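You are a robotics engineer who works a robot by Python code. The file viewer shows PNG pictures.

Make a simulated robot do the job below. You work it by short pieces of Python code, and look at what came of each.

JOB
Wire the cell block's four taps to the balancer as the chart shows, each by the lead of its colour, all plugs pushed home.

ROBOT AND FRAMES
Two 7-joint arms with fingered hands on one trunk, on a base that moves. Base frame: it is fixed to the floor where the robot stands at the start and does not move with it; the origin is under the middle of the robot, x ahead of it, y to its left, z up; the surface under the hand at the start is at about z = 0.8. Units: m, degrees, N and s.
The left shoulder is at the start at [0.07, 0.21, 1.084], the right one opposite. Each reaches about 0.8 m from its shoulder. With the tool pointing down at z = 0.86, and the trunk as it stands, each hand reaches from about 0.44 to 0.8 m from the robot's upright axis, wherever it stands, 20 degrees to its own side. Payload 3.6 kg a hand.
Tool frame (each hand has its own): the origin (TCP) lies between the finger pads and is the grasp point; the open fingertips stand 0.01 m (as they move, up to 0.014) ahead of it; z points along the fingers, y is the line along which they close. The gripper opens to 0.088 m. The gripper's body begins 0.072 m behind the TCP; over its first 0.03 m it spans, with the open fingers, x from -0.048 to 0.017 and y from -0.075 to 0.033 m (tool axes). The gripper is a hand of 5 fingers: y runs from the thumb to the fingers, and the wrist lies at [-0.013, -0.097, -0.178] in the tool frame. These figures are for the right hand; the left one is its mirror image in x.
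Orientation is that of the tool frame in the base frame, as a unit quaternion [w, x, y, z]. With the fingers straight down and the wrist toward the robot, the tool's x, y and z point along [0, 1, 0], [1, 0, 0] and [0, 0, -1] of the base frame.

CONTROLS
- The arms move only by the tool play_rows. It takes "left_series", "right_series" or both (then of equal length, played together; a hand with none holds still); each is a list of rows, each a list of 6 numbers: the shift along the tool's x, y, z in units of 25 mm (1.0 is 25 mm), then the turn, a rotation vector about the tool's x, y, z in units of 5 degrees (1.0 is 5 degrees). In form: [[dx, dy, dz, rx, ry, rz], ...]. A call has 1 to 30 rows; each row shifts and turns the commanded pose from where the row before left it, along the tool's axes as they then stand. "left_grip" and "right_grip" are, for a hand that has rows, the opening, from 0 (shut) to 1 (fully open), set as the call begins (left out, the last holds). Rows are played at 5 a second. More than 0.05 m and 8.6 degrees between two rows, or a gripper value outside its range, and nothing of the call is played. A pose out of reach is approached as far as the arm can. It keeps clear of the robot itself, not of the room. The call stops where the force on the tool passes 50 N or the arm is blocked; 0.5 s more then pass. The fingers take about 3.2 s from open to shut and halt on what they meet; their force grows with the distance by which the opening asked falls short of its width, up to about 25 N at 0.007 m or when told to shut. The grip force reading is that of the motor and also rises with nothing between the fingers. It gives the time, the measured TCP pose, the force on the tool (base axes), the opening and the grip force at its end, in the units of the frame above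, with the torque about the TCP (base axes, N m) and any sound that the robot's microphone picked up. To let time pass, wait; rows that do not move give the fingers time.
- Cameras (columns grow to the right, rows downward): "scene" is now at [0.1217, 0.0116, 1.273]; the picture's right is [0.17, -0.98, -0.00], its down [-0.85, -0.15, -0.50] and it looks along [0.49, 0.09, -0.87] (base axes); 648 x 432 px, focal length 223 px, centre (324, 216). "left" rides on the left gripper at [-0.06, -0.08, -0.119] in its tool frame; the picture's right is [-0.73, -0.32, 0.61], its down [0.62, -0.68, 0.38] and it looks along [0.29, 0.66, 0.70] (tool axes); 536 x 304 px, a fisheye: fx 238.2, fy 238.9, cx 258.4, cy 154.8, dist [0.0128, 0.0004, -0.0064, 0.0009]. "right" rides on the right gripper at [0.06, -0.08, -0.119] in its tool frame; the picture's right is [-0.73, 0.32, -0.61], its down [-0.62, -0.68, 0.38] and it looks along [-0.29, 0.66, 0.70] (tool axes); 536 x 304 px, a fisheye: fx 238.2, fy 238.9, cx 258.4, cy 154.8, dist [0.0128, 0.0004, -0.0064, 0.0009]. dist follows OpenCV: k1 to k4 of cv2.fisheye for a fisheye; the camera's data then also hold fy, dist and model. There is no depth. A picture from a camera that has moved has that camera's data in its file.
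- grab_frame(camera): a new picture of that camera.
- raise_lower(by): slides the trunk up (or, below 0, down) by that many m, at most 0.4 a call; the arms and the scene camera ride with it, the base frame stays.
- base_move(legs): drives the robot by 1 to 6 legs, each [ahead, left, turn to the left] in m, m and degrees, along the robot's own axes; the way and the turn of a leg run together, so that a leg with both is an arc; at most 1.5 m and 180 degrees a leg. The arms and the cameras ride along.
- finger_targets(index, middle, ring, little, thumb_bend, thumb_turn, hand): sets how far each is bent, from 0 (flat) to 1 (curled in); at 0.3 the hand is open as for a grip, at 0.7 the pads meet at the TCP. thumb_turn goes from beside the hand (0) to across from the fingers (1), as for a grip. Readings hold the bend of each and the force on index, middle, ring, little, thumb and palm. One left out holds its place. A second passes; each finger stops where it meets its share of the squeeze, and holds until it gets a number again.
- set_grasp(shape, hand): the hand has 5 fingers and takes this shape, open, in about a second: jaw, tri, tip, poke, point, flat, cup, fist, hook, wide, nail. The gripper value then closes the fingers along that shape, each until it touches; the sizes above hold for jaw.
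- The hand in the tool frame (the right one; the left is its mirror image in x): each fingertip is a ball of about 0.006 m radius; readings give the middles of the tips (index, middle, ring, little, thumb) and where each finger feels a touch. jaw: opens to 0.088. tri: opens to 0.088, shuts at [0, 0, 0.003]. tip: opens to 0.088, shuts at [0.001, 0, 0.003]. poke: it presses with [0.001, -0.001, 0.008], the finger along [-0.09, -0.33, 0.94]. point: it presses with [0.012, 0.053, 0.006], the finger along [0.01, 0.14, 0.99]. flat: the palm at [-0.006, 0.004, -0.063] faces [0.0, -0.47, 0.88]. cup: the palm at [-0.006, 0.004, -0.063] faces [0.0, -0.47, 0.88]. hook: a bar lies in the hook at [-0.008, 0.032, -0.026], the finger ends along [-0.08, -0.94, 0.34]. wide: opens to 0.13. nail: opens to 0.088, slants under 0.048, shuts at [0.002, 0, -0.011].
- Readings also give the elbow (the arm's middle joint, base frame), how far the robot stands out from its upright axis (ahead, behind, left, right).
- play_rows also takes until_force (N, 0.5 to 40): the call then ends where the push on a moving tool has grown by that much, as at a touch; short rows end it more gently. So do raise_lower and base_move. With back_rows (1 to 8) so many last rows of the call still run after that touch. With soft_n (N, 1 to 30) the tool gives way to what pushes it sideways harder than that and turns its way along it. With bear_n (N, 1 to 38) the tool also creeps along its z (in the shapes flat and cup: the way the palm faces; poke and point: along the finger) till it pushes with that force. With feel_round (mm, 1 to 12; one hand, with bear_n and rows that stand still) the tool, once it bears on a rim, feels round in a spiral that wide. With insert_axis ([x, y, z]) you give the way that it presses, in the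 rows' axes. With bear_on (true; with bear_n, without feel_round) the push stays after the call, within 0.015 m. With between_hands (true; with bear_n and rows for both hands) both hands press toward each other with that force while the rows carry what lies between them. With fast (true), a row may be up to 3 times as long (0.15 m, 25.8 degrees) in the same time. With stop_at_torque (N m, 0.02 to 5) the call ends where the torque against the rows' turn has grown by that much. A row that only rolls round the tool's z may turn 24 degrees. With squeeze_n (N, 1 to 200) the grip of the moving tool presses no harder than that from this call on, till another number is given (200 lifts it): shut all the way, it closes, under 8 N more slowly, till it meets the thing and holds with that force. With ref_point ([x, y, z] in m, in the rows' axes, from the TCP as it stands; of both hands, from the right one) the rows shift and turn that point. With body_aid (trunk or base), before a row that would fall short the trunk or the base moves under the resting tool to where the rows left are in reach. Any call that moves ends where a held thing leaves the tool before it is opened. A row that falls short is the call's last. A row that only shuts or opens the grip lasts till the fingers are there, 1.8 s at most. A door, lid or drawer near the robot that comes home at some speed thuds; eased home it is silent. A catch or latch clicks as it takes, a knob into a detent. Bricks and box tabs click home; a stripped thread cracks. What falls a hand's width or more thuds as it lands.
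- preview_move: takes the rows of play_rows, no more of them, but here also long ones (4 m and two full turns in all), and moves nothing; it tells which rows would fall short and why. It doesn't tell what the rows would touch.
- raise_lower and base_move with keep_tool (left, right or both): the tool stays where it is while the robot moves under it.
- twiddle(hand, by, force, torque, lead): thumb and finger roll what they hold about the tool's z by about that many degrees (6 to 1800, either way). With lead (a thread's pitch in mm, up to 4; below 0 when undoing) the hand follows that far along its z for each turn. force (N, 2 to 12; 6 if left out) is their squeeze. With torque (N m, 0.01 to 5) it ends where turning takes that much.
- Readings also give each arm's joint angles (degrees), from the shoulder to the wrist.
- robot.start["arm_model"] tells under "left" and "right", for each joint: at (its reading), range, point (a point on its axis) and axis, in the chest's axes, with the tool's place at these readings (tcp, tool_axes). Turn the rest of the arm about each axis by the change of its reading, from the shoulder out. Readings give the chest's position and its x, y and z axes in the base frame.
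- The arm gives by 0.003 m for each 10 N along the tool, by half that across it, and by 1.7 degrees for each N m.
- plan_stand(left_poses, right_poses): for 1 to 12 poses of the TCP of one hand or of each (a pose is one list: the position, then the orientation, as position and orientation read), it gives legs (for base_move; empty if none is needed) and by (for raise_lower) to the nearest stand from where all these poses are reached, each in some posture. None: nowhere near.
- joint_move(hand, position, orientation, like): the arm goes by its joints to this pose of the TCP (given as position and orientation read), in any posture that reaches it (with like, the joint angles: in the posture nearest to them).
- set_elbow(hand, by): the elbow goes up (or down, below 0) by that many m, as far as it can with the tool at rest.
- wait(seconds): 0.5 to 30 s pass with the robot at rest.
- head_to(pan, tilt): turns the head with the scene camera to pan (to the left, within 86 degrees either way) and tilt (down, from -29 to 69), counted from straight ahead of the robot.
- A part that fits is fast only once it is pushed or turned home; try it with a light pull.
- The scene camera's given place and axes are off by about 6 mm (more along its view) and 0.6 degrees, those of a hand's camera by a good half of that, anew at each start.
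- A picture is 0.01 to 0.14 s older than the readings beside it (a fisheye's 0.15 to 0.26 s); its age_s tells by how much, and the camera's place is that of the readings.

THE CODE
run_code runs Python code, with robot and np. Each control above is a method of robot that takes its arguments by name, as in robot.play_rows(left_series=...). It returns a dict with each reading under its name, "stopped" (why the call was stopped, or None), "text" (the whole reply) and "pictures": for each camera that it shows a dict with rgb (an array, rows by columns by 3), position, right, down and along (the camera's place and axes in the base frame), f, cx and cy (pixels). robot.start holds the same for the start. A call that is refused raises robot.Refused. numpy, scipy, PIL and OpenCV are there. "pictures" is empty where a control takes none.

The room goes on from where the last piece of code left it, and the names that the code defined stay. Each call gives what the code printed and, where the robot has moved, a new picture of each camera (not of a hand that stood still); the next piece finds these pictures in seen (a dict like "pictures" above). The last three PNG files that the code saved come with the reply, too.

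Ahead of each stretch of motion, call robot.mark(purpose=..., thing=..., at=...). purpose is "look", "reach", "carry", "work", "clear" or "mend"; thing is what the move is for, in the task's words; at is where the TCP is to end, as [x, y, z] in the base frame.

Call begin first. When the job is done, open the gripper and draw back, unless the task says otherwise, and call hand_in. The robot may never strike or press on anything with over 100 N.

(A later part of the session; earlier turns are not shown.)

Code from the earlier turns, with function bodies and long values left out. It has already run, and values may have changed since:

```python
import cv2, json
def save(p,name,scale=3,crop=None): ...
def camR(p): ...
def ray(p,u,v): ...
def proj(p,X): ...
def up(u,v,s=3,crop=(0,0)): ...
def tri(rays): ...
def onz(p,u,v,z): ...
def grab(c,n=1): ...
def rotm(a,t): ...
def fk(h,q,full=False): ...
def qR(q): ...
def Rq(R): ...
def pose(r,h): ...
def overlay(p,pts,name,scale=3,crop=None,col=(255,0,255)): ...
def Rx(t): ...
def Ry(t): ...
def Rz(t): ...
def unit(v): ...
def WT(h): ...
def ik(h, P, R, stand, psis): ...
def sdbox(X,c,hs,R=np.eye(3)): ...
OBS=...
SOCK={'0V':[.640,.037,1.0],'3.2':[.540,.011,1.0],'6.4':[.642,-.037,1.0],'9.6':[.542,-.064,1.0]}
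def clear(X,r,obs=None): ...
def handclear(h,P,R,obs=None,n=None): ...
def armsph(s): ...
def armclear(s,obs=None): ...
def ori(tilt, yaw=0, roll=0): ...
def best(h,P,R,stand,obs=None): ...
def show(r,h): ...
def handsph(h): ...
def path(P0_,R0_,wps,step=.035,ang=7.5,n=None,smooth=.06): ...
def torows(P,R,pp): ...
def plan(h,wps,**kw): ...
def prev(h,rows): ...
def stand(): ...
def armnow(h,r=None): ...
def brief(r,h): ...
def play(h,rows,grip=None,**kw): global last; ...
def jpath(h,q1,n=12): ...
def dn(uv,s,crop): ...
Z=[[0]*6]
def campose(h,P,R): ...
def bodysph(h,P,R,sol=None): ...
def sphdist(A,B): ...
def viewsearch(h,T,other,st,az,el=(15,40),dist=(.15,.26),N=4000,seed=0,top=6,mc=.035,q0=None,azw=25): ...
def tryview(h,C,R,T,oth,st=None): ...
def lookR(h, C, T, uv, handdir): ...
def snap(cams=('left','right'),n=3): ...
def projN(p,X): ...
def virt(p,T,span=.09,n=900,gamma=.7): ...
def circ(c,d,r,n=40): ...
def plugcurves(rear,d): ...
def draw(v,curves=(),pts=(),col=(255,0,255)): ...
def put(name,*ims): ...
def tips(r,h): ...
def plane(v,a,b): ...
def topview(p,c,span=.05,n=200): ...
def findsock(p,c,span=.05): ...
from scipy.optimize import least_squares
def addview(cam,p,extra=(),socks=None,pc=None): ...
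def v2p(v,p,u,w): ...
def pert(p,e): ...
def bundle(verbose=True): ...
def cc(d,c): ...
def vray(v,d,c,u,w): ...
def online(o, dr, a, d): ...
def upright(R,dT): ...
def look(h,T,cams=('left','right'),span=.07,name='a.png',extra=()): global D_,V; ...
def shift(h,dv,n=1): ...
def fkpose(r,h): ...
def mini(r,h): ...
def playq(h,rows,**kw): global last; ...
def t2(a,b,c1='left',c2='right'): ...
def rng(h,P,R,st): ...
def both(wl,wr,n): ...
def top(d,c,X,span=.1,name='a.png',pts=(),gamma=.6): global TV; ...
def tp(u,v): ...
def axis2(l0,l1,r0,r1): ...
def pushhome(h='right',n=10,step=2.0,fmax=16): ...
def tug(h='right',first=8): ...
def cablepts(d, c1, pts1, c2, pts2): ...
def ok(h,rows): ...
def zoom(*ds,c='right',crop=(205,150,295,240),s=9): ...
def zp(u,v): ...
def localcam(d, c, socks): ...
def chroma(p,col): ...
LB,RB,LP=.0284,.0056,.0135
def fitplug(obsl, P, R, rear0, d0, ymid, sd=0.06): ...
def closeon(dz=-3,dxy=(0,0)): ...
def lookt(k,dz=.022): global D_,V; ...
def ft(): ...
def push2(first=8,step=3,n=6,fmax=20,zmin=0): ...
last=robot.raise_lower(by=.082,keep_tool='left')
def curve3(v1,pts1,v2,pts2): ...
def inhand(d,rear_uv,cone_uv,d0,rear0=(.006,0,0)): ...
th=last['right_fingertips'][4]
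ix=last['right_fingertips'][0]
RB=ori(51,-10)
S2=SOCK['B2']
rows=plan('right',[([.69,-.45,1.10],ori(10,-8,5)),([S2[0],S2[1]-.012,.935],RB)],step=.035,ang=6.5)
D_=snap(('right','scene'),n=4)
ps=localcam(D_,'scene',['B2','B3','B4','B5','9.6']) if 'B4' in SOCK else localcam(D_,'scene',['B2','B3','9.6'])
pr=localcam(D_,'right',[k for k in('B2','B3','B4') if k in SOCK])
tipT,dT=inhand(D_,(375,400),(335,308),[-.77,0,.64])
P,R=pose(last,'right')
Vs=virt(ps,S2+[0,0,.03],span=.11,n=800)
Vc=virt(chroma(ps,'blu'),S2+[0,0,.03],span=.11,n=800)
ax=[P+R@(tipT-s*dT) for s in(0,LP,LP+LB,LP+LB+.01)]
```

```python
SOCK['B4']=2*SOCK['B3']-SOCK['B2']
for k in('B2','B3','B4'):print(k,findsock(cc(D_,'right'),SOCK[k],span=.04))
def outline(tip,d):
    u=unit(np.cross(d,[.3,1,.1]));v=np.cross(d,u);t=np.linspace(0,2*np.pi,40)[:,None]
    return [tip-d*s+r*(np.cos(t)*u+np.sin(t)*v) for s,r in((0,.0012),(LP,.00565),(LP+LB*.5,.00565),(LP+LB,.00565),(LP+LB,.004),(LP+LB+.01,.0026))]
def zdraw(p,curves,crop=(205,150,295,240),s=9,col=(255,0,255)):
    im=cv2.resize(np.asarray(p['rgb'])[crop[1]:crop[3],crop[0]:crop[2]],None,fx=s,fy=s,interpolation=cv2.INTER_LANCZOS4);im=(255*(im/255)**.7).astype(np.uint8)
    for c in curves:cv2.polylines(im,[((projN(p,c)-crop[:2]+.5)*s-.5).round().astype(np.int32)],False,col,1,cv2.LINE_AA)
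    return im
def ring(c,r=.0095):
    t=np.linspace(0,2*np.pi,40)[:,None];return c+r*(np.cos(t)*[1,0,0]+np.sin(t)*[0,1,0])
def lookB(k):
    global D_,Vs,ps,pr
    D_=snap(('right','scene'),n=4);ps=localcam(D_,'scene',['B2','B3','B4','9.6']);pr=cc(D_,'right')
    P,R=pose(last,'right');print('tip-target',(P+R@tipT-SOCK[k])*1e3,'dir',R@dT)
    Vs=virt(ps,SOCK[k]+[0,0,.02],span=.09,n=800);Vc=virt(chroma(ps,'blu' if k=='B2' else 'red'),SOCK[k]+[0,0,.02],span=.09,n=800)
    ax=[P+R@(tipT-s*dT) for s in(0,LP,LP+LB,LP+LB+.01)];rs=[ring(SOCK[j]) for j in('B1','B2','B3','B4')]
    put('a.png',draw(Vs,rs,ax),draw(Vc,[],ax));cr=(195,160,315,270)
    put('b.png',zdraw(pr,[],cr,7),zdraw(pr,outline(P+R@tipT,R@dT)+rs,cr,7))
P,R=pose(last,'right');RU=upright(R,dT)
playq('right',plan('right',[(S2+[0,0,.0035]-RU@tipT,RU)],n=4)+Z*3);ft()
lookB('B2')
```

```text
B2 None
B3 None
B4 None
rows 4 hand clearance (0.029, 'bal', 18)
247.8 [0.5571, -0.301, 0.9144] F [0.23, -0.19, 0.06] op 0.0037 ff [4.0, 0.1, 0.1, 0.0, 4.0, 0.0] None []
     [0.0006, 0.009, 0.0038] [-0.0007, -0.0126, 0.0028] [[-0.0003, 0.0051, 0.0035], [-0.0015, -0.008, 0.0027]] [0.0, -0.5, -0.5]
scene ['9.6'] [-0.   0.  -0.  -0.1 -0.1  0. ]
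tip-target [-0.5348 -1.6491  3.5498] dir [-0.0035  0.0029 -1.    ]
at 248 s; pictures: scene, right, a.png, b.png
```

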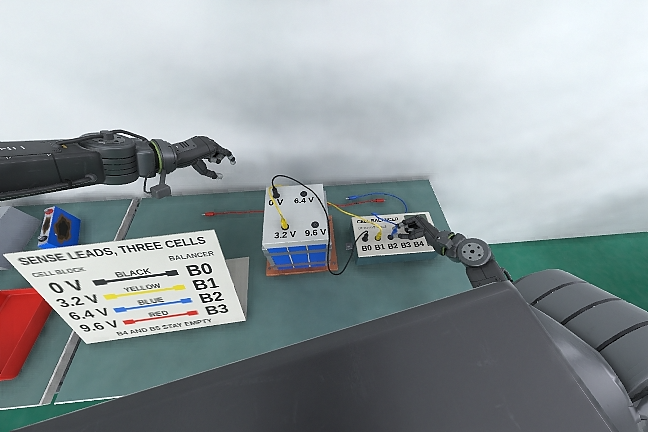

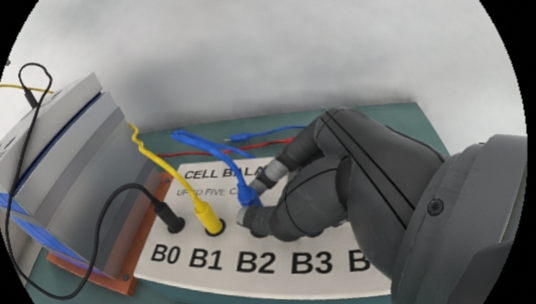

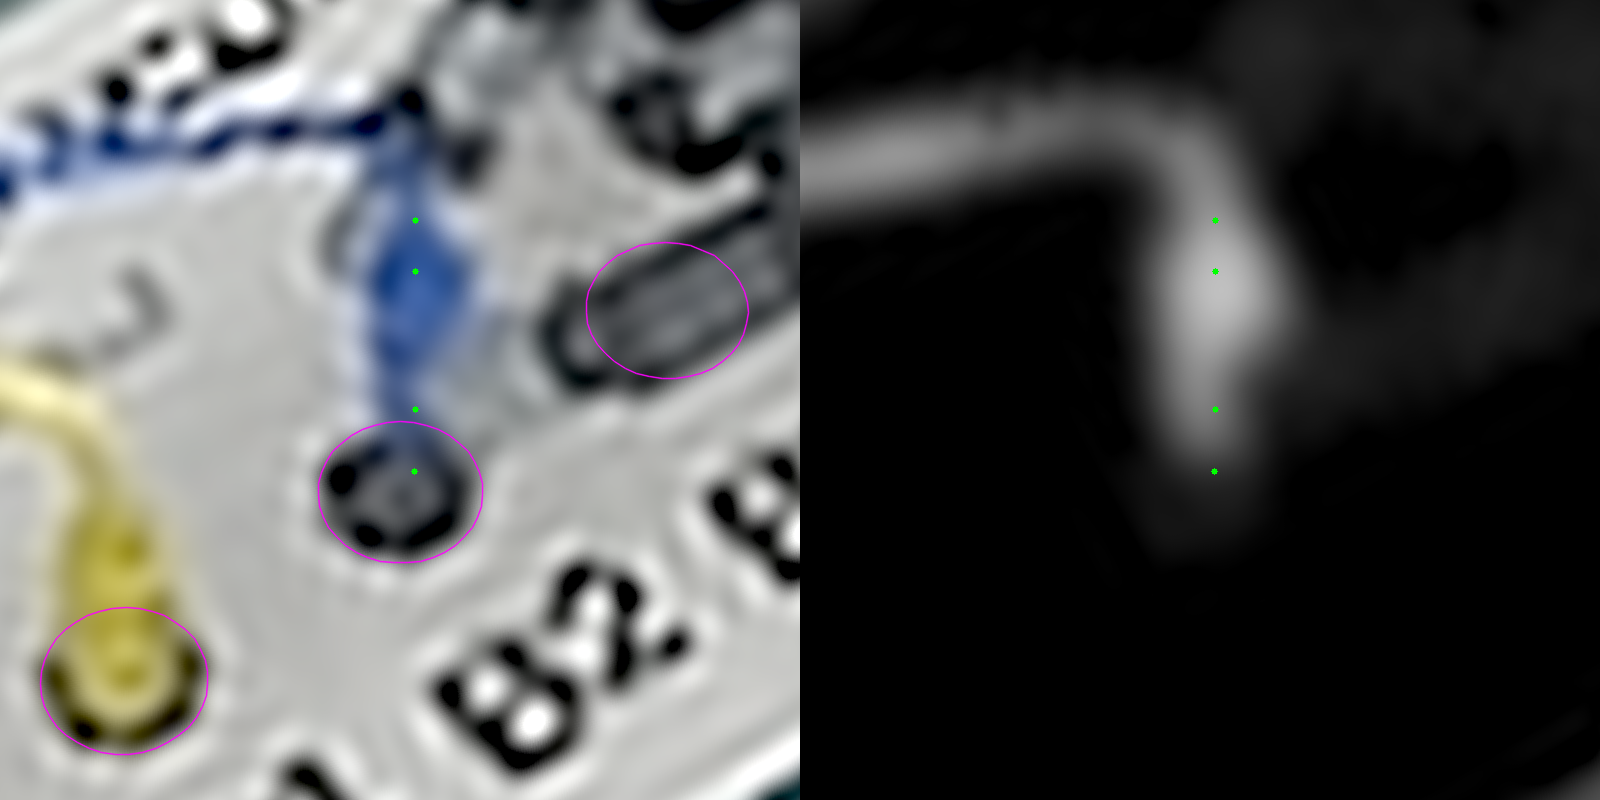

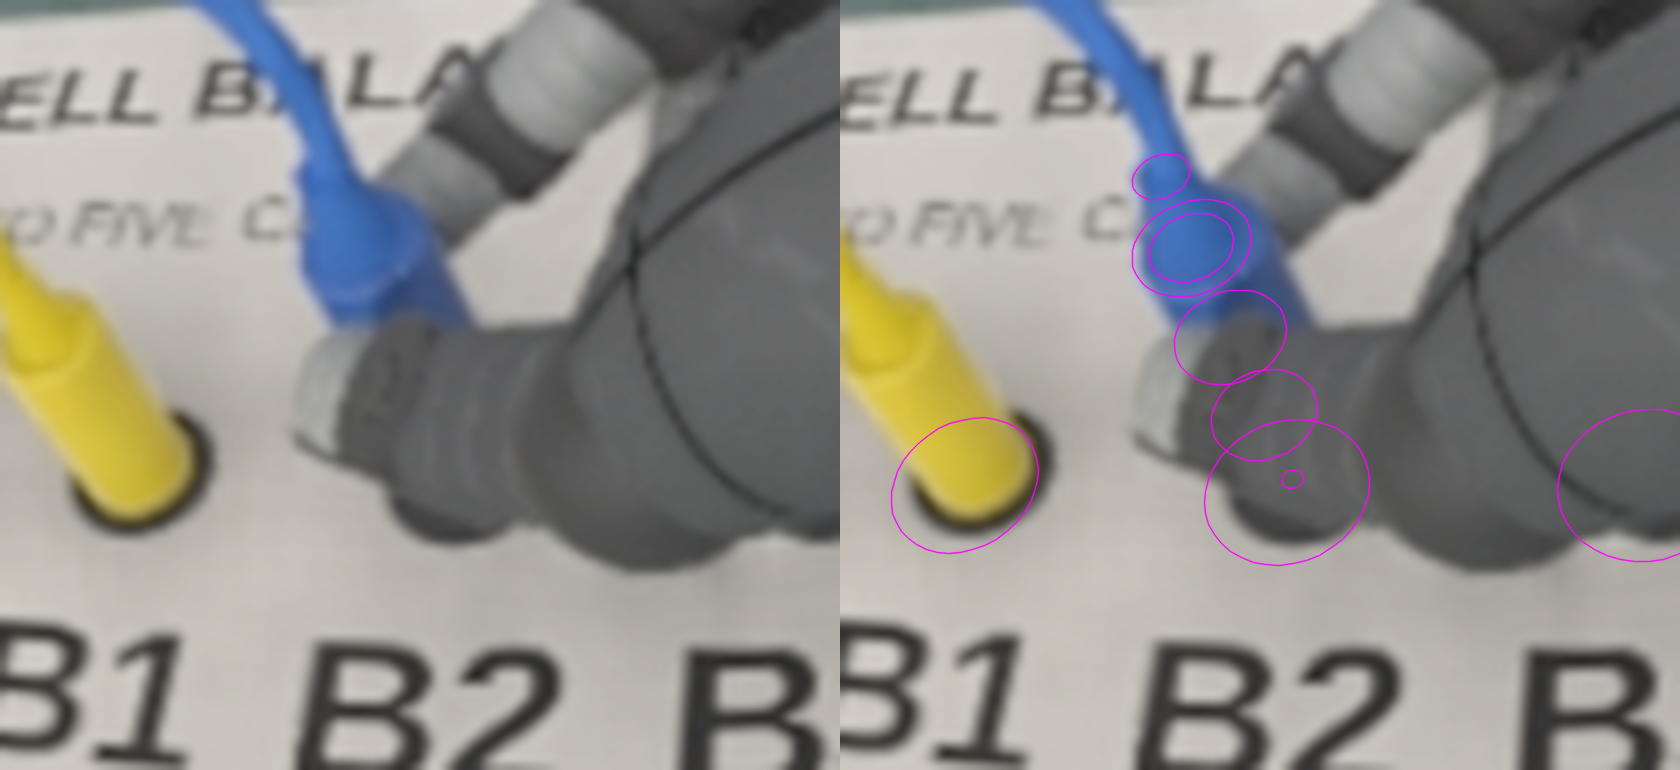

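```python
def rayd(p,uv):
    o=ray(p,*uv);return np.array(o[0]),unit(np.array(o[1]))
def jointfit(k,side,rim,cone,rings,sside,srings,send=(),cr=(195,160),sc=7):
    P,R=pose(D_['r'],'right');z=lambda q:up(q[0],q[1],sc,cr);mid=np.mean(tips(D_['r'],'right'),0)
    RS=[rayd(pr,z(q)) for q in side];RR=[rayd(pr,z(q)) for q in rim];RC=[rayd(pr,z(q)) for q in cone];RG=[(j,rayd(pr,z(q))) for j in rings for q in rings[j]]
    SS=[rayd(Vs,q) for q in sside];SG_=[(j,rayd(Vs,srings[j])) for j in srings];SE=[rayd(Vs,q) for q in send]
    pl=lambda o,r,c,n:o+r*((c-o)@n)/(r@n)-c
    def f(x):
        re=x[:3];d=unit(np.array([x[3],x[4],-1]));e=x[5:8];rb,rs,rr=x[8:11];es=np.r_[x[11:13],0];o=[*(e/[.002,.002,.001]),rb/.0003,rs/.0004,(rr-.009)/.001,*(es/.001)]
        o+=[(abs(unit(np.cross(r,d))@(c+e-re))-.00565-rb)/.0002 for c,r in RS]
        o+=[(np.linalg.norm(pl(c+e,r,re,d))-.00565-rb)/.0003 for c,r in RR]
        for c,r in RC:o+=list(np.cross(r,re-d*.01-c-e)/.0004)
        o+=[(np.linalg.norm(pl(c+e,r,SOCK[j]-[0,0,.0005],np.array([0,0,1.])))-rr)/.0003 for j,(c,r) in RG]
        o+=[(abs(unit(np.cross(r,d))@(c+es-re))-.00565-rs)/.0005 for c,r in SS]
        o+=[(np.linalg.norm(pl(c+es,r,re+d*LB,d))-.00565-rs)/.0012 for c,r in SE]
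        for j,(c,r) in SG_:o+=list(pl(c+es,r,SOCK[j],np.array([0,0,1.]))[:2]/.0003)
        o.append((re+d*.008-mid-e)@R[:,1]/.0008)
        return np.array(o)
    s=least_squares(f,np.r_[P+R@(tipT-dT*(LB+LP)),np.zeros(7),.009,0,0],x_scale=[.001]*3+[.03]*2+[.001]*8);x=s.x
    d=unit(np.array([x[3],x[4],-1]));tip=x[:3]+d*(LB+LP);C=np.linalg.inv(s.jac.T@s.jac);J=np.zeros((3,13));J[:,:3]=np.eye(3);J[0,3]=J[1,4]=LB+LP
    print('tip-hole',((tip-SOCK[k])*1e3).round(1),'+-',(np.sqrt(np.diag(J@C@J.T))*1e3).round(1),'lean',np.degrees(d[:2]).round(1),'e',(x[5:]*1e3).round(1));print(s.fun.round(1))
    return tip-SOCK[k],d
off,dd=jointfit('B2',[(424,218),(447,268),(471,320),(308,285),(328,320)],[(385,187),(405,196),(299,255),(350,299),(392,279),(415,250)],[(325,177)],{'B1':[(72,485),(85,518),(130,533),(175,520),(205,485),(212,450),(195,418),(175,411)],'B2':[(388,495),(410,530),(455,545),(500,533)]},[(366,300),(368,360),(372,405),(472,280),(470,310)],{'B2':(398,491),'B1':(123,680)},[(410,452)])
```

```text
tip-hole [-0.6 -2.7  4.1] +- [0.8 0.5 0.5] lean [ 2.7 -2.4] e [-1.9  2.  -0.7  0.4  0.   9.  -0.1 -0.1]
[-1.   1.  -0.7  1.2  0.  -0.  -0.1 -0.1  0.   0.8  0.3 -0.3  0.1  0.5  0.5  0.  -0.8  1.1 -0.6 -1.   0.5 -0.7  0.1  0.3  0.1 -0.7  0.2 -0.1  0.2  0.6 -0.6
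  0.1 -0.1  0.1 -0.1  0.4  0.3 -0.4  0.1 -0.3 -0.   0.2  0.  -0.3 -0.3  0.8]
at 248 s; pictures: none, as the robot has not moved
```

```python
P,R=pose(last,'right');E=np.array([-.0019,.002,-.0007])
tipT=R.T@(SOCK['B2']+off-P-E);dT=R.T@dd;RU=upright(R,dT)
playq('right',plan('right',[(S2+[0,0,.003]-E-RU@tipT,RU)],n=2)+Z*3);ft()
lookB('B2')
```

```text
rows 2 hand clearance (0.025, 'bal', 18)
248.8 [0.5588, -0.2997, 0.9124] F [0.11, -0.19, -0.41] op 0.0037 ff [4.0, 0.0, 0.0, 0.1, 4.0, 0.1] None []
     [0.0006, 0.009, 0.0038] [-0.0007, -0.0126, 0.0028] [[-0.0007, 0.0055, 0.0043], [-0.0012, -0.0082, 0.0025]] [0.6, -0.6, 0.3]
scene ['9.6'] [-0.   0.  -0.  -0.1 -0.1  0. ]
tip-target [ 1.4411 -2.1048  2.8614] dir [ 0.0008 -0.0026 -1.    ]
at 249 s; pictures: scene, a.png, b.png
```

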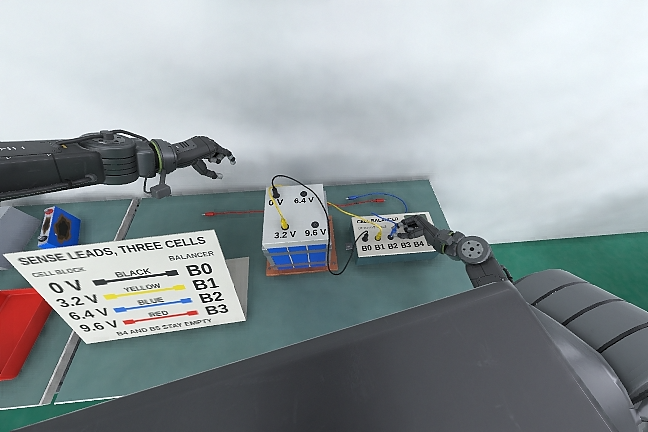

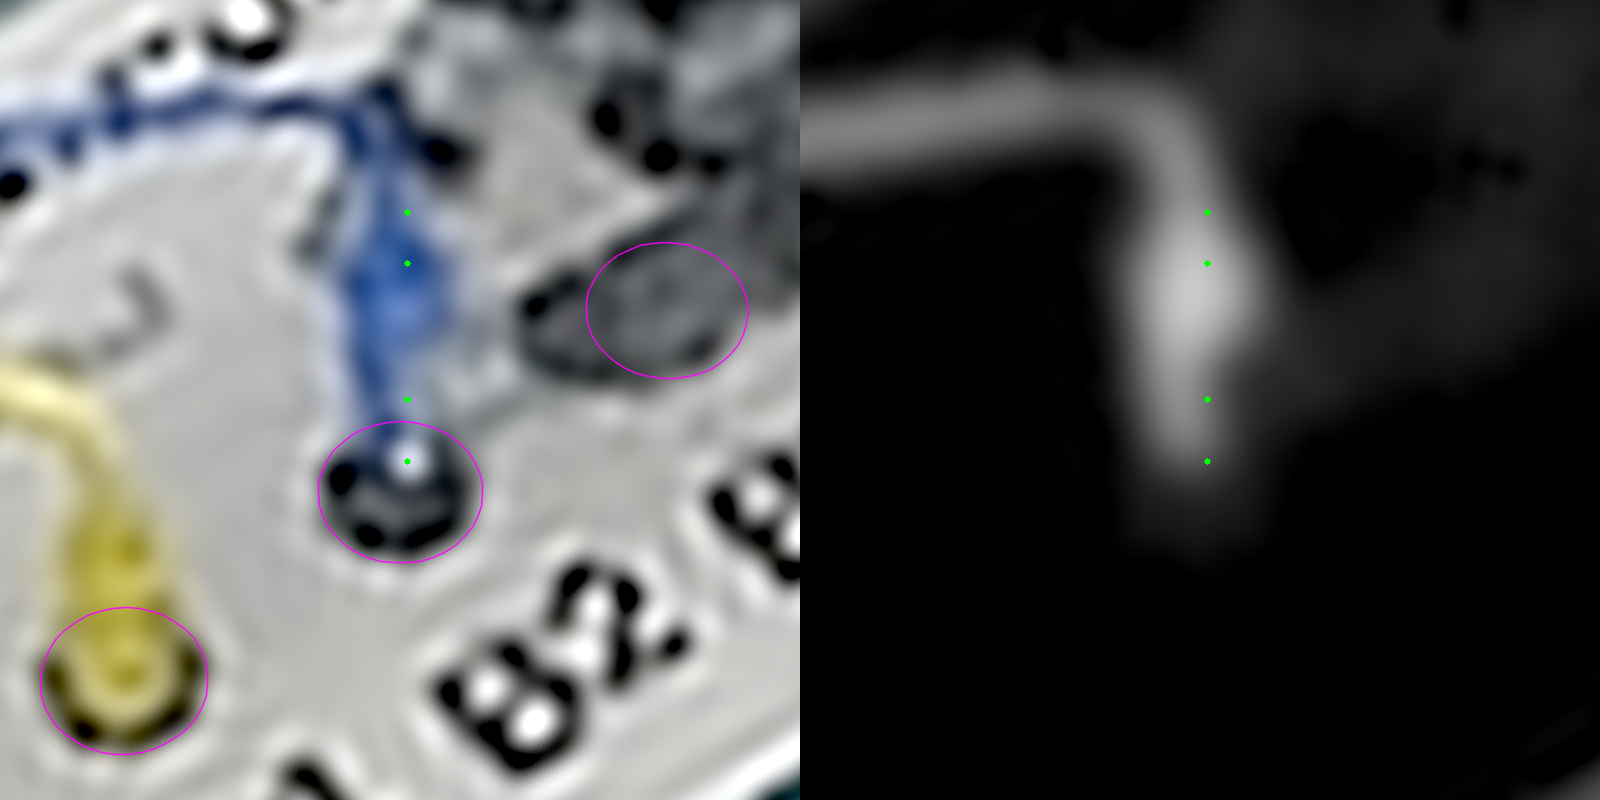

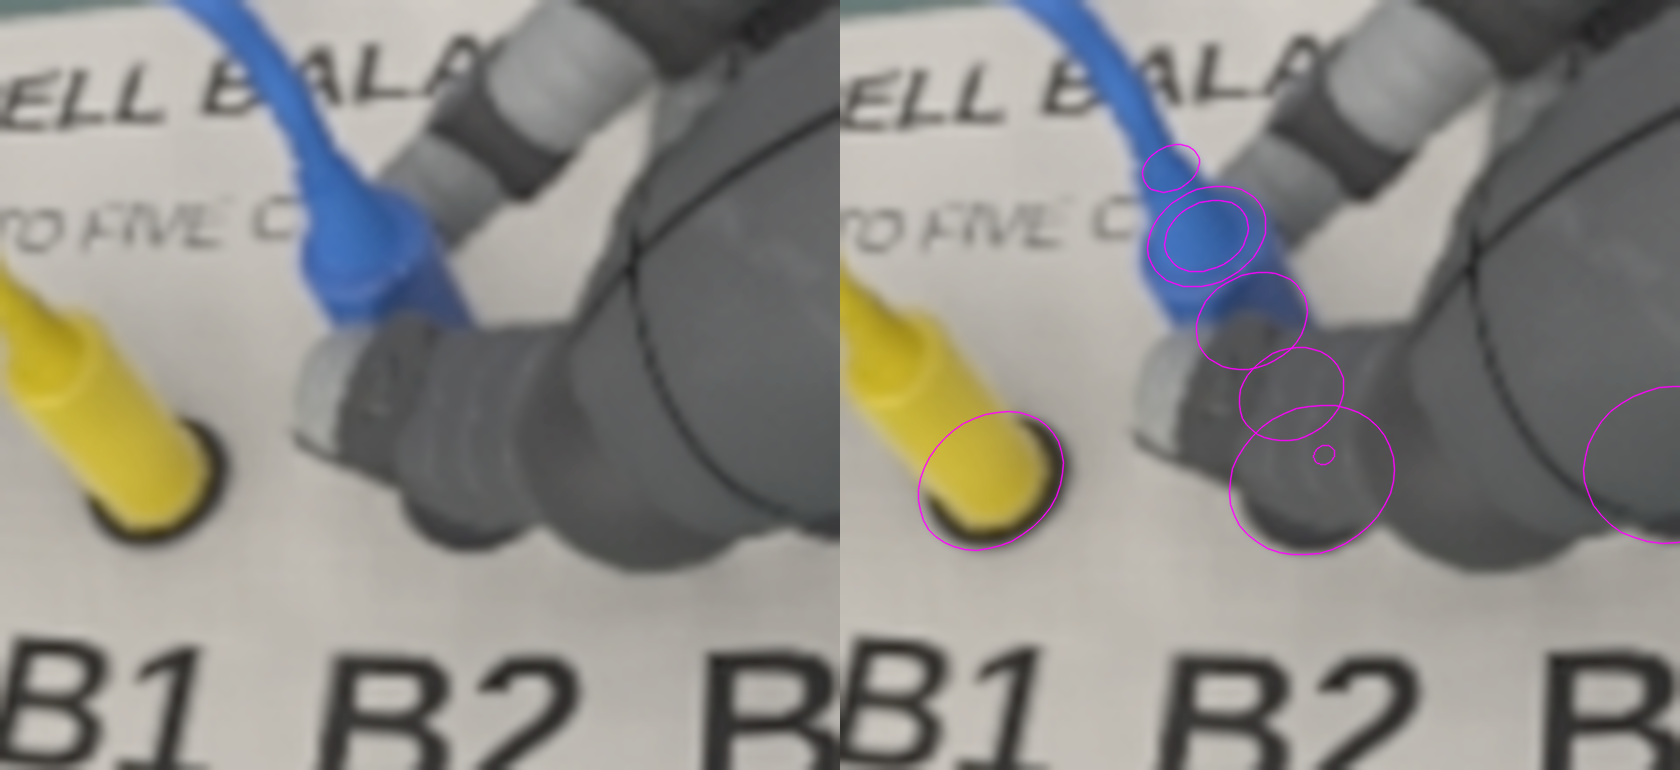

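```python
SIDE=[(424,218),(447,268),(471,320),(308,285),(328,320)];RIM=[(385,187),(405,196),(299,255),(350,299),(392,279),(415,250)]
off,dd=jointfit('B2',SIDE,RIM,[(325,177)],{'B1':[(91,500),(105,530),(145,546),(190,530),(222,495),(230,462),(212,428),(183,418)],'B2':[(403,497),(425,534),(470,551),(520,535)]},[(343,300),(346,360),(352,410),(450,280),(448,315)],{'B2':(398,491),'B1':(123,680)},[(385,450)])
if np.hypot(*off[:2])<.0016:
    robot.mark(purpose="work",thing="blue lead's plug into B2",at=[0.558,-0.299,0.896])
    playq('right',shift('right',[-off[0]*800,-off[1]*800,-1])+shift('right',[0,0,-10],7)+Z,until_force=2);ft()
    lookB('B2')
```

```text
tip-hole [ 0.6 -0.7  2.6] +- [0.8 0.5 0.6] lean [-0.2 -0.4] e [-0.3  1.   0.1  0.4  0.   9.  -0.1 -0.1]
[-0.1  0.5  0.1  1.4  0.1 -0.  -0.1 -0.1  0.   0.8  0.3 -0.4  0.1  0.5  0.6  0.1 -0.8  1.1 -0.5 -1.   0.5 -0.7  0.   0.3 -0.1 -0.1 -0.7  0.1  0.9  0.3 -0.9
  0.4 -0.3  0.3 -0.2  0.6  0.3 -0.7  0.2 -0.2 -0.3  0.2  0.1 -0.3 -0.2  0.1]
250.9 [0.5591, -0.2978, 0.9048] F [0.1, -0.6, -1.0] op 0.0038 ff [4.1, 0.0, 0.0, 0.1, 4.0, 0.0] stopped in row 8 (right hand): the force on the tool changed by as much as was asked; the commanded pose now lies on the row's line, as far along as the tool got []
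     [0.0006, 0.009, 0.0038] [-0.0007, -0.0126, 0.0028] [[-0.0003, 0.0051, 0.0039], [-0.0013, -0.0075, 0.0023]] [0.1, -0.6, -1.0]
scene ['9.6'] [-0.   0.  -0.  -0.1 -0.2  0. ]
tip-target [ 1.7411 -0.2048 -4.7386] dir [ 0.0008 -0.0026 -1.    ]
at 251 s; pictures: scene, right, a.png, b.png
```

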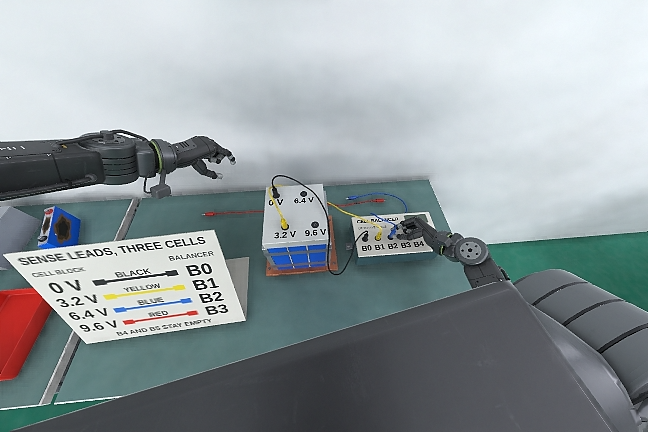

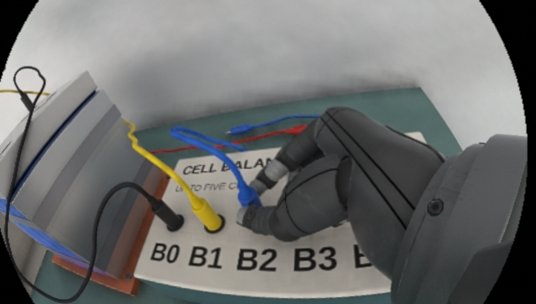

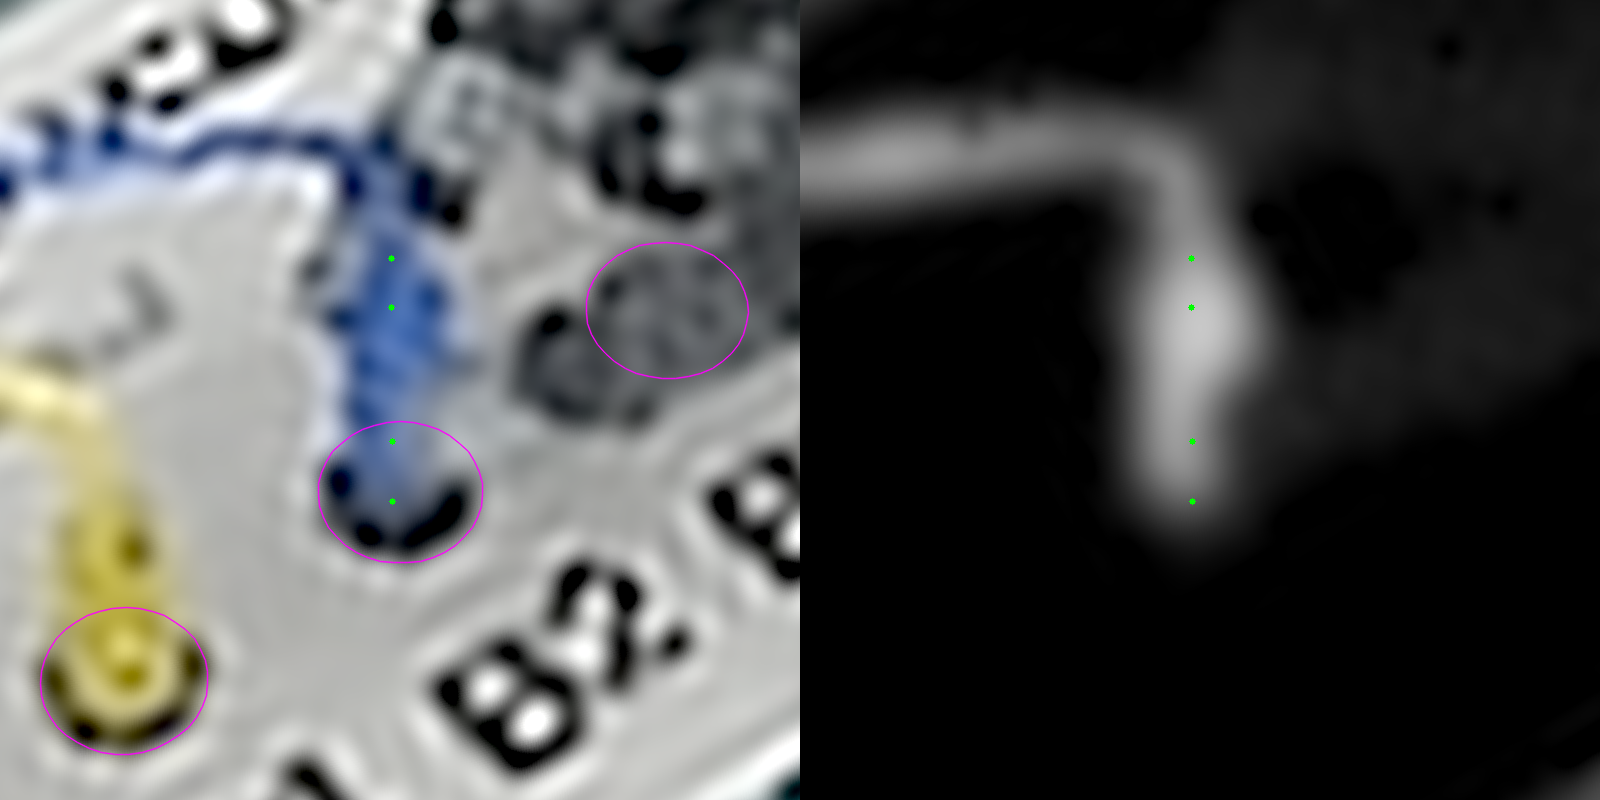

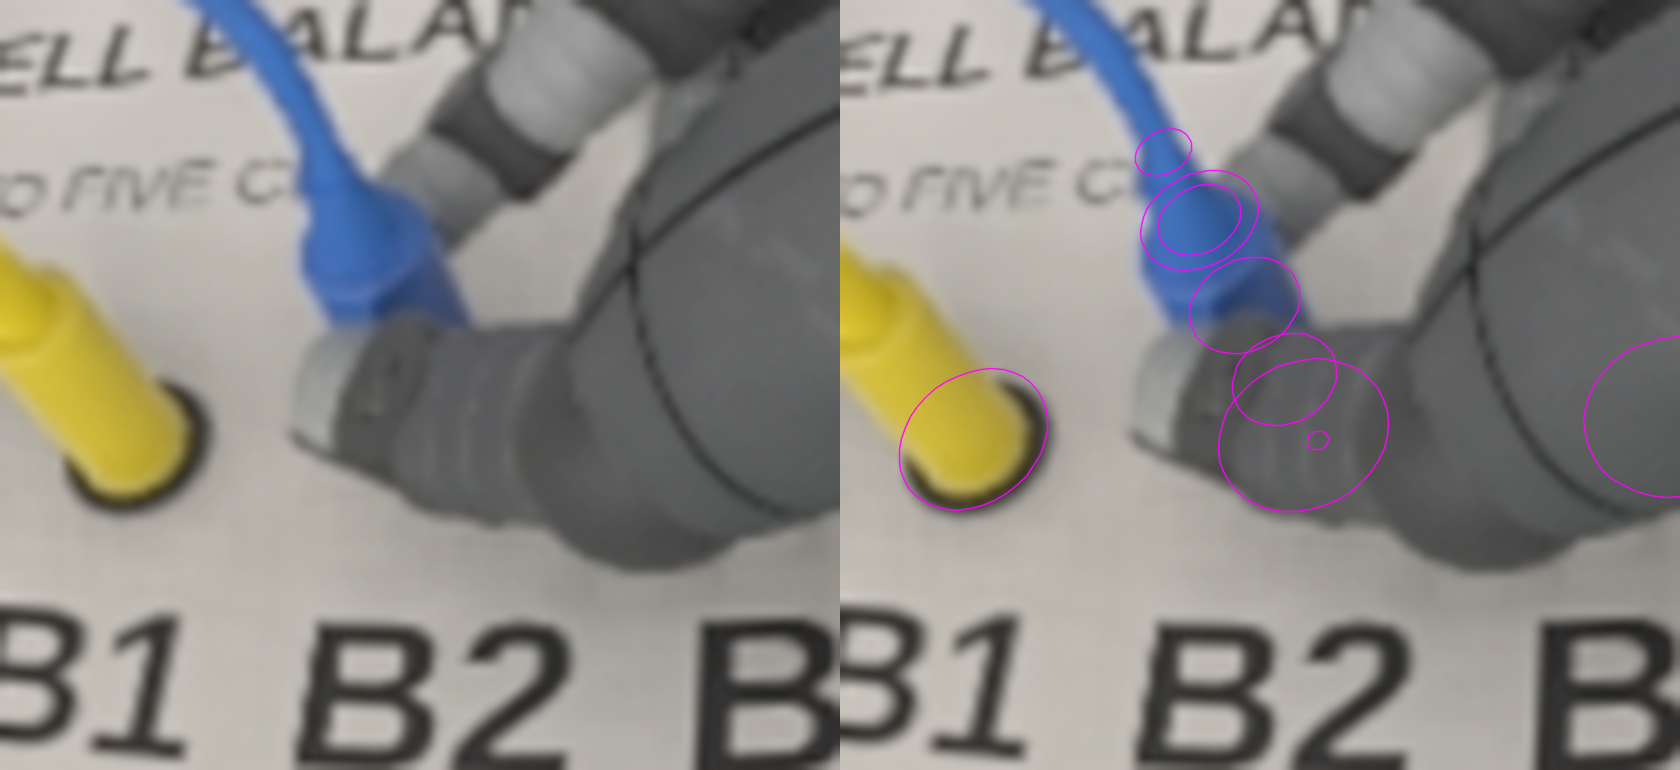

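```python
playq('right',shift('right',[0,0,-1.5])+Z*3,right_grip=0,squeeze_n=200);ft()
```

```text
252.2 [0.558, -0.2988, 0.9052] F [-0.83, 0.04, 1.3] op 0.004 ff [13.1, 0.1, 0.0, 0.0, 14.7, 0.0] None []
     [0.003, 0.0074, 0.0037] [-0.001, -0.0104, 0.0027] [[0.0028, 0.0043, 0.0047], [-0.0006, -0.0079, 0.0031]] [-1.3, 0.5, 1.0]
at 252 s; pictures: scene
```

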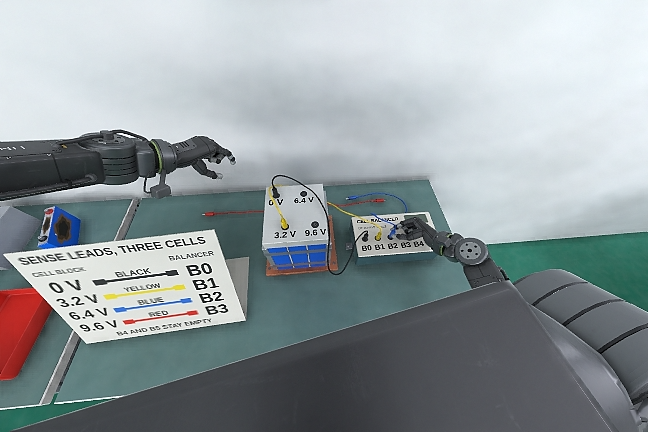

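```python
def push3(step=3,n=8,fmax=19,zmin=0,lever=.028):
    for i in range(n):
        P,R=pose(last,'right');a,b=tips(last,'right');F=np.array(last['right_contact_force']);y=unit(R[:,1]*[1,1,0])
        Fd=np.clip(last['right_finger forces'][4]*(b[2]-a[2])/lever,-3,7);dy=np.clip(.45*(F@y-Fd),-2,2)
        dz=step if F[2]<15 else 1
        playq('right',shift('right',y*dy+[0,0,-dz])+Z);ft()
        if 'snap' in last['text']:return True
        if last['stopped'] or last['right_contact_force'][2]>fmax or last['right_position'][2]<zmin:return False
print(push3(zmin=.893))
```

```text
253.4 [0.5589, -0.2977, 0.9027] F [-0.3, -0.5, 2.3] op 0.0031 ff [23.8, 0.0, 0.0, 0.1, 23.6, 0.0] None []
     [0.0007, 0.0065, 0.0042] [-0.001, -0.0104, 0.0027] [[0.0013, 0.0044, 0.004], [-0.0002, -0.0072, 0.0027]] [-0.3, -0.5, 2.3]
253.9 [0.558, -0.2994, 0.8997] F [-0.2, -0.4, 6.5] op 0.0027 ff [26.0, 0.1, 0.0, 0.0, 25.4, 0.0] None []
     [0.0007, 0.0065, 0.0042] [0.0001, -0.0105, 0.0026] [[0.0015, 0.0052, 0.0039], [0.0002, -0.0083, 0.0023]] [-0.2, -0.4, 6.5]
254.5 [0.5591, -0.2979, 0.8994] F [1.9, 0.0, 10.2] op 0.0028 ff [27.2, 0.0, 0.0, 0.0, 25.5, 0.1] None []
     [0.0012, 0.0078, 0.0036] [0.0001, -0.0105, 0.0026] [[0.0011, 0.0056, 0.0038], [-0.0002, -0.0077, 0.0031]] [1.9, 0.0, 10.2]
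255.1 [0.5576, -0.2988, 0.8943] F [1.9, -0.9, 7.3] op 0.0027 ff [26.5, 0.0, 0.1, 0.0, 25.5, 0.1] None ['heard: snap']
     [0.0007, 0.0068, 0.0048] [0.0001, -0.0105, 0.0026] [[0.0014, 0.005, 0.0037], [0.0003, -0.0084, 0.0027]] [1.9, -0.9, 7.3]
True
at 255 s; pictures: scene, right
```

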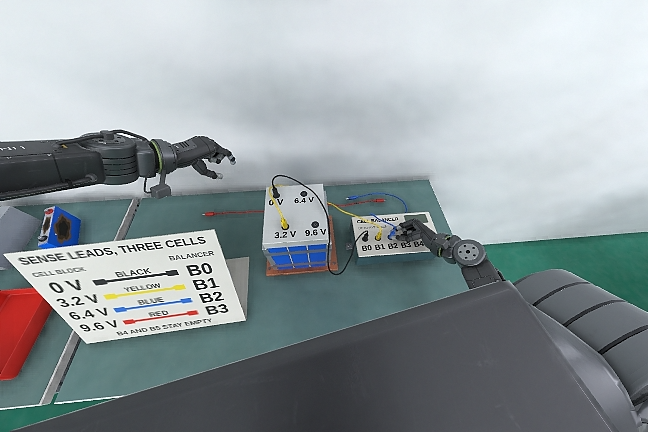

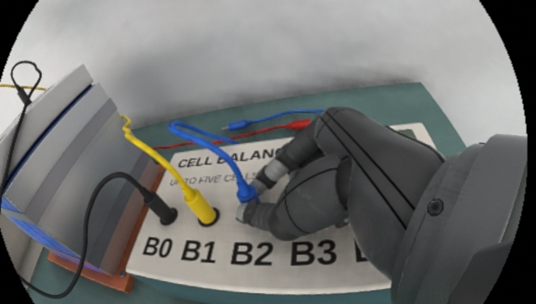

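```python
def tug2():
    F=np.array(last['right_contact_force']);y=unit(pose(last,'right')[1][:,1]*[1,1,0])
    playq('right',shift('right',y*np.clip(.4*(F@y),-3,3)+[0,0,(F[2]+1.5)*.65],2)+Z*2);ft()
    for i in range(3):
        F=np.array(last.get('right_mean force',last['right_contact_force']))
        if F[2]<-1.5 or last['stopped']:break
        playq('right',shift('right',[0,0,np.clip((F[2]+2.8)/1.6,1,4)])+Z*2);ft()
tug2()
D_=snap(('right','scene'));top(D_,'right',[.70,-.28,.8057],span=.35,name='a.png');top(D_,'scene',[.70,-.28,.8057],span=.35,name='b.png');print(last['right_joint angles'])
```

```text
256.5 [0.5589, -0.2985, 0.897] F [-1.47, 0.35, -3.31] op 0.0027 ff [23.5, 0.0, 0.1, 0.0, 25.2, 0.0] None []
     [0.0007, 0.0068, 0.0048] [-0.0021, -0.0108, 0.0017] [[0.0014, 0.0049, 0.0034], [-0.0009, -0.008, 0.0027]] [-1.2, 1.0, -4.1]
[-33.1, 22.9, 21.9, 110.3, 83.0, -42.5, 6.3]
at 257 s; pictures: scene, a.png, b.png
```

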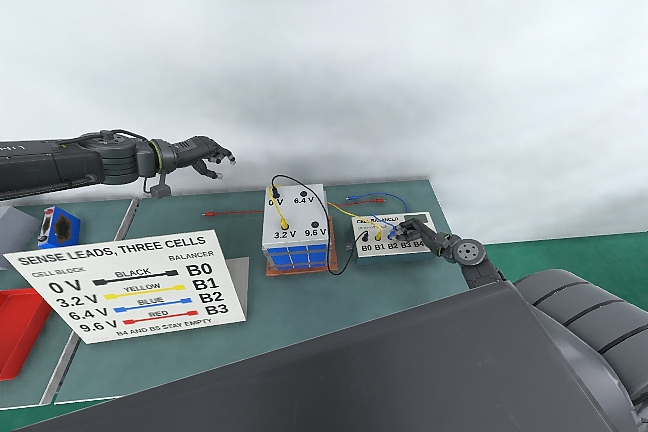

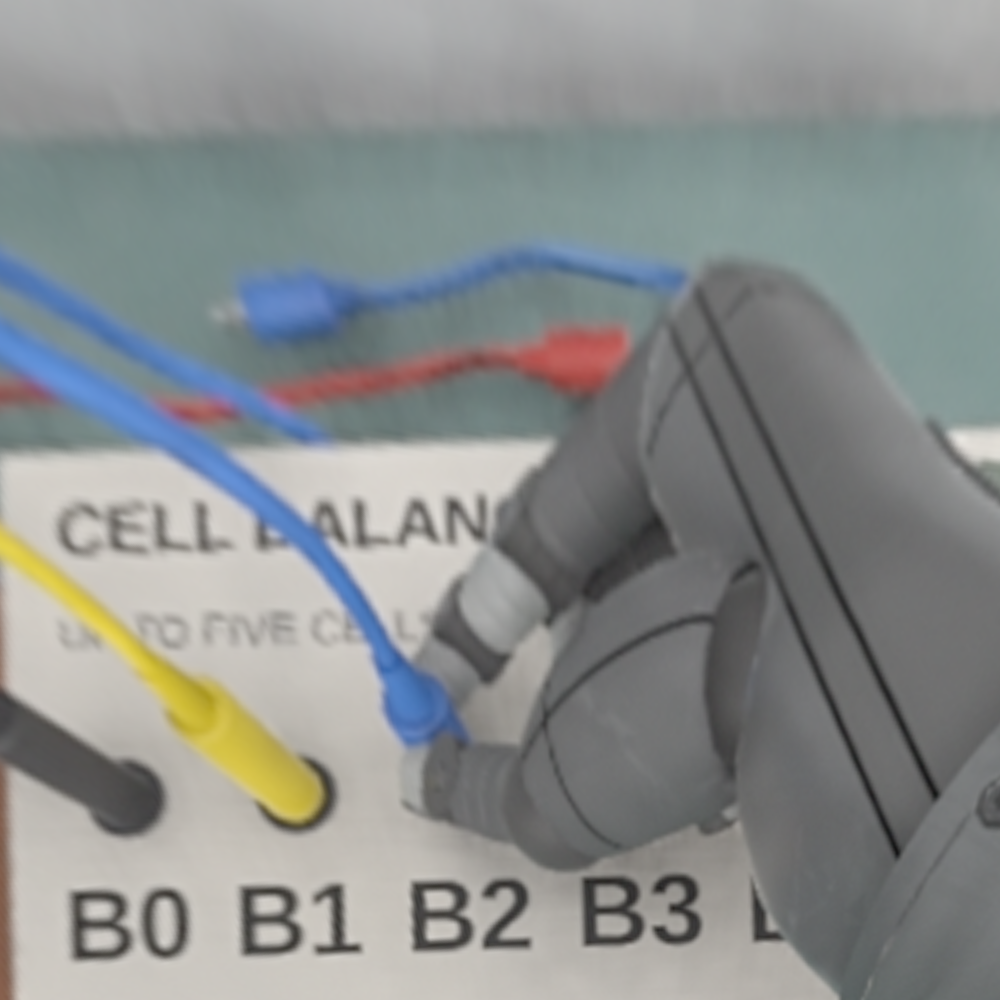

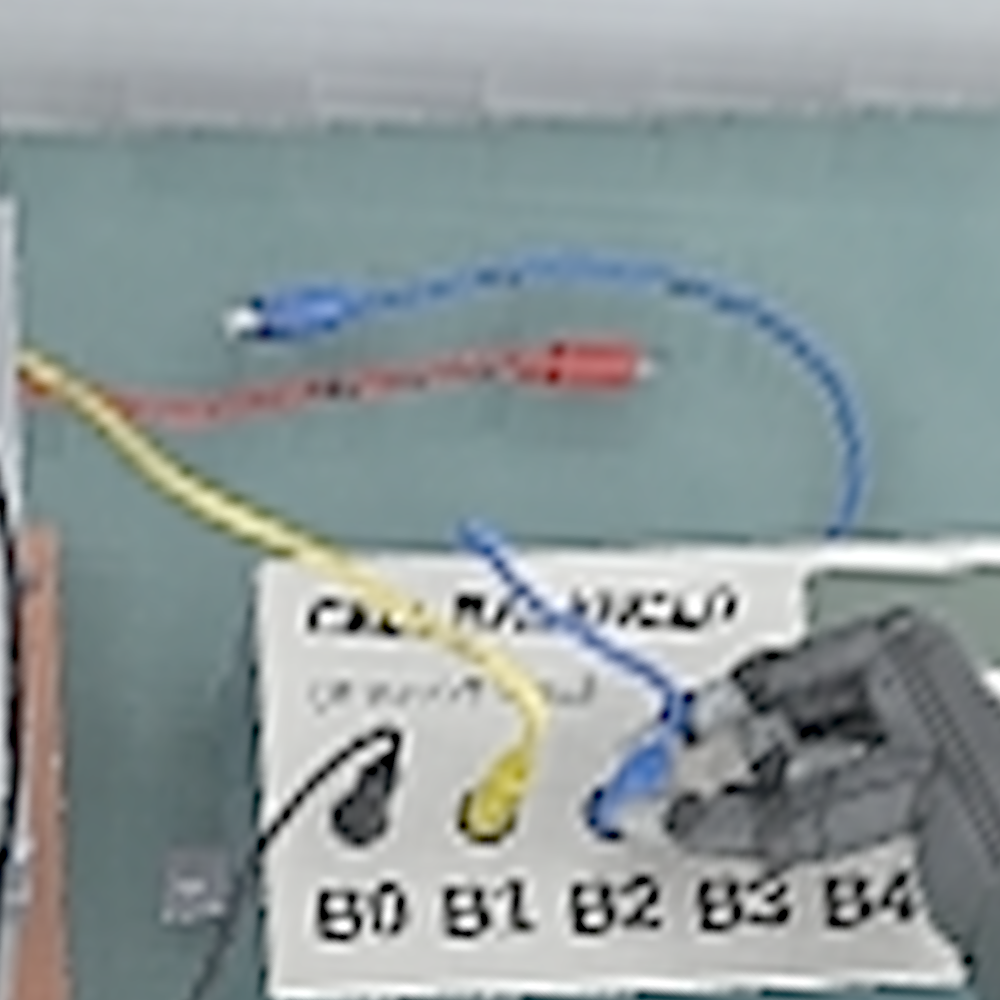

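```python
OBS['p2']=(SOCK['B2']+[0,0,.03],np.array([.008,.008,.035]),np.eye(3))
OBS['cabV']=(np.array([.6355,.038,1.035]),np.array([.008,.008,.032]),np.eye(3))
st=stand();G=np.array([.7665,-.2105,.8057]);Rp=ori(39,7,-1);Pp=G-Rp@np.array([0,0,.0035])
print(handclear('right',Pp,Rp),last['right_elbow']);rng('right',Pp,Rp,st)
for s in ik('right',Pp,Rp,st,range(-90,50,20)):
    if s['q'][4]>0:print(s['psi'],s['q'].round(),s['E'],armclear(s))
for yw in(90,105,120,135):
    R_=ori(-51,yw);P_=SOCK['6.4']+[0,0,.016];print(yw,handclear('right',P_,R_));rng('right',P_,R_,st)
```

```text
(0.007, 'table', 18) [0.1527, -0.424, 1.0423]
     [(-90, -52, 28, -5), (-75, -46, 34, 10), (-60, -39, 41, 19), (-45, -32, 48, 19), (-30, -26, 49, 18), (-15, -20, 28, 15), (15, -17, 3, 11), (30, -21, 19, 14), (45, -27, 2, 16), (120, -58, 0, 14)]
     [(-90, 52, 11, -5), (-75, 46, 7, 10), (-60, 39, 5, 19), (-45, 32, 5, 19), (-30, 26, 9, 18), (-15, 20, 18, 15), (0, 17, 35, 11), (15, 17, 37, 11), (30, 21, 19, 14), (45, 27, 2, 16), (120, 58, 0, 14)]
-90 [ 24.  15.   7.  52.  60. -52. -19.] [ 0.4099 -0.3237  1.0304] (-0.005, 'p2', 5)
-70 [ 24.  23. -11.  52.  75. -44. -15.] [ 0.4133 -0.3578  1.0418] (0.014, 'p2', 4)
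-50 [ 27.  31. -31.  52.  92. -35. -13.] [ 0.4242 -0.3861  1.0613] (0.019, 'bal', 1)
-30 [ 34.  38. -53.  52. 113. -26. -17.] [ 0.4413 -0.4052  1.0867] (0.018, 'bal', 1)
-10 [ 44.  41. -77.  52. 145. -20. -31.] [ 0.4625 -0.4128  1.1148] (0.013, 'bal', 1)
10 [  55.   41. -103.   52.    8.   17.  121.] [ 0.4853 -0.408   1.1424] (0.011, 'bal', 0)
30 [  65.   38. -127.   52.   48.   22.   98.] [ 0.5069 -0.3914  1.166 ] (0.014, 'bal', 0)
90 (0.022, 'block', 15)
     [(-90, -72, 8, 66), (-75, -68, 12, 71), (-60, -64, 16, 79), (-45, -61, 18, 87), (-30, -57, 18, 84), (-15, -54, 18, 80), (0, -52, 18, 78), (15, -50, 18, 79), (30, -50, 18, 82), (45, -51, 6, 87)]
     []
105 (0.022, 'block', 15)
     [(-90, -78, 2, 69), (-75, -71, 9, 84), (-60, -63, 17, 96), (-45, -54, 21, 104), (-30, -46, 21, 100), (-15, -38, 21, 95), (0, -32, 21, 92), (15, -29, 21, 93), (30, -29, 15, 97), (45, -33, 1, 103)]
     [(-90, 78, 2, 69), (-75, 71, 9, 84), (-60, 63, 17, 96), (-45, 54, 21, 104), (-30, 46, 20, 100), (-15, 38, 15, 95), (0, 32, 3, 92), (45, 33, 1, 103)]
120 (0.022, 'block', 15)
     [(-75, -77, 3, 82), (-60, -66, 14, 91), (-45, -55, 25, 104), (-30, -43, 27, 121), (-15, -31, 27, 118), (0, -19, 27, 115), (15, -9, 27, 109), (30, -9, 13, 114)]
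     [(-75, 77, 3, 82), (-60, 66, 14, 91), (-45, 55, 25, 104), (-30, 43, 27, 121), (-15, 31, 27, 118), (0, 19, 27, 115), (15, 9, 14, 109), (30, 9, 13, 114)]
135 (0.022, 'block', 15)
     [(-60, -74, 6, 82), (-45, -62, 18, 101), (-30, -50, 30, 122), (-15, -37, 36, 121), (0, -25, 36, 121), (15, -16, 20, 119)]
     [(-60, 74, 6, 82), (-45, 62, 18, 101), (-30, 50, 30, 122), (-15, 37, 36, 121), (0, 25, 36, 121), (15, 16, 33, 119), (30, 14, 13, 119)]
at 257 s; pictures: none, as the robot has not moved
```

```python
P,R=pose(last,'right');Rp=ori(37,7,-1);Pp=G-Rp@np.array([0,0,.0035])
robot.mark(purpose="clear",thing="blue lead's plug in B2",at=[0.556,-0.325,0.925])
playq('right',Z*2+shift('right',[-3,-26,26],3),right_grip=.25)
rows=plan('right',[([.60,-.33,1.01],ori(48,-5)),([.75,-.235,.97],ori(38,5,-1)),(Pp+[0,0,.05],Rp)])
if ok('right',rows):
    robot.mark(purpose="reach",thing="blue lead's free plug",at=[float(x) for x in Pp])
    play('right',rows+Z*2)
    D_=snap(('right','scene'));top(D_,'right',G,span=.1,pts=tips(last,'right')+[G])
```

```text
259.3 [0.5561, -0.3245, 0.9252] F [0.1, 0.6, -0.2] op 0.023 ff [0.0, 0.1, 0.0, 0.1, 0.0, 0.0] None []
rows 13 hand clearance (0.044, 'p2', 14)
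t 262.4 right P [ 0.7676 -0.2131  0.857 ] F [-0.7, 0.5, 0.0] open 0.0229 grip 0.1 ff [0.0, 0.0, 0.1, 0.0, 0.0, 0.0] q [21.0, 29.6, -14.5, 67.3, 68.9, -46.0, 1.8] chest [0.1431, -0.08, 1.291] arm (0.042, 'p2', 4) stopped None
   > left_mean force: [-0.55, 0.49, 0.04]
   > right_mean force: [0.51, -0.05, -0.21]
   > right joints allow a turn about the tool's z of: [110.0, -40.0]
at 262 s; pictures: scene, right, a.png
```

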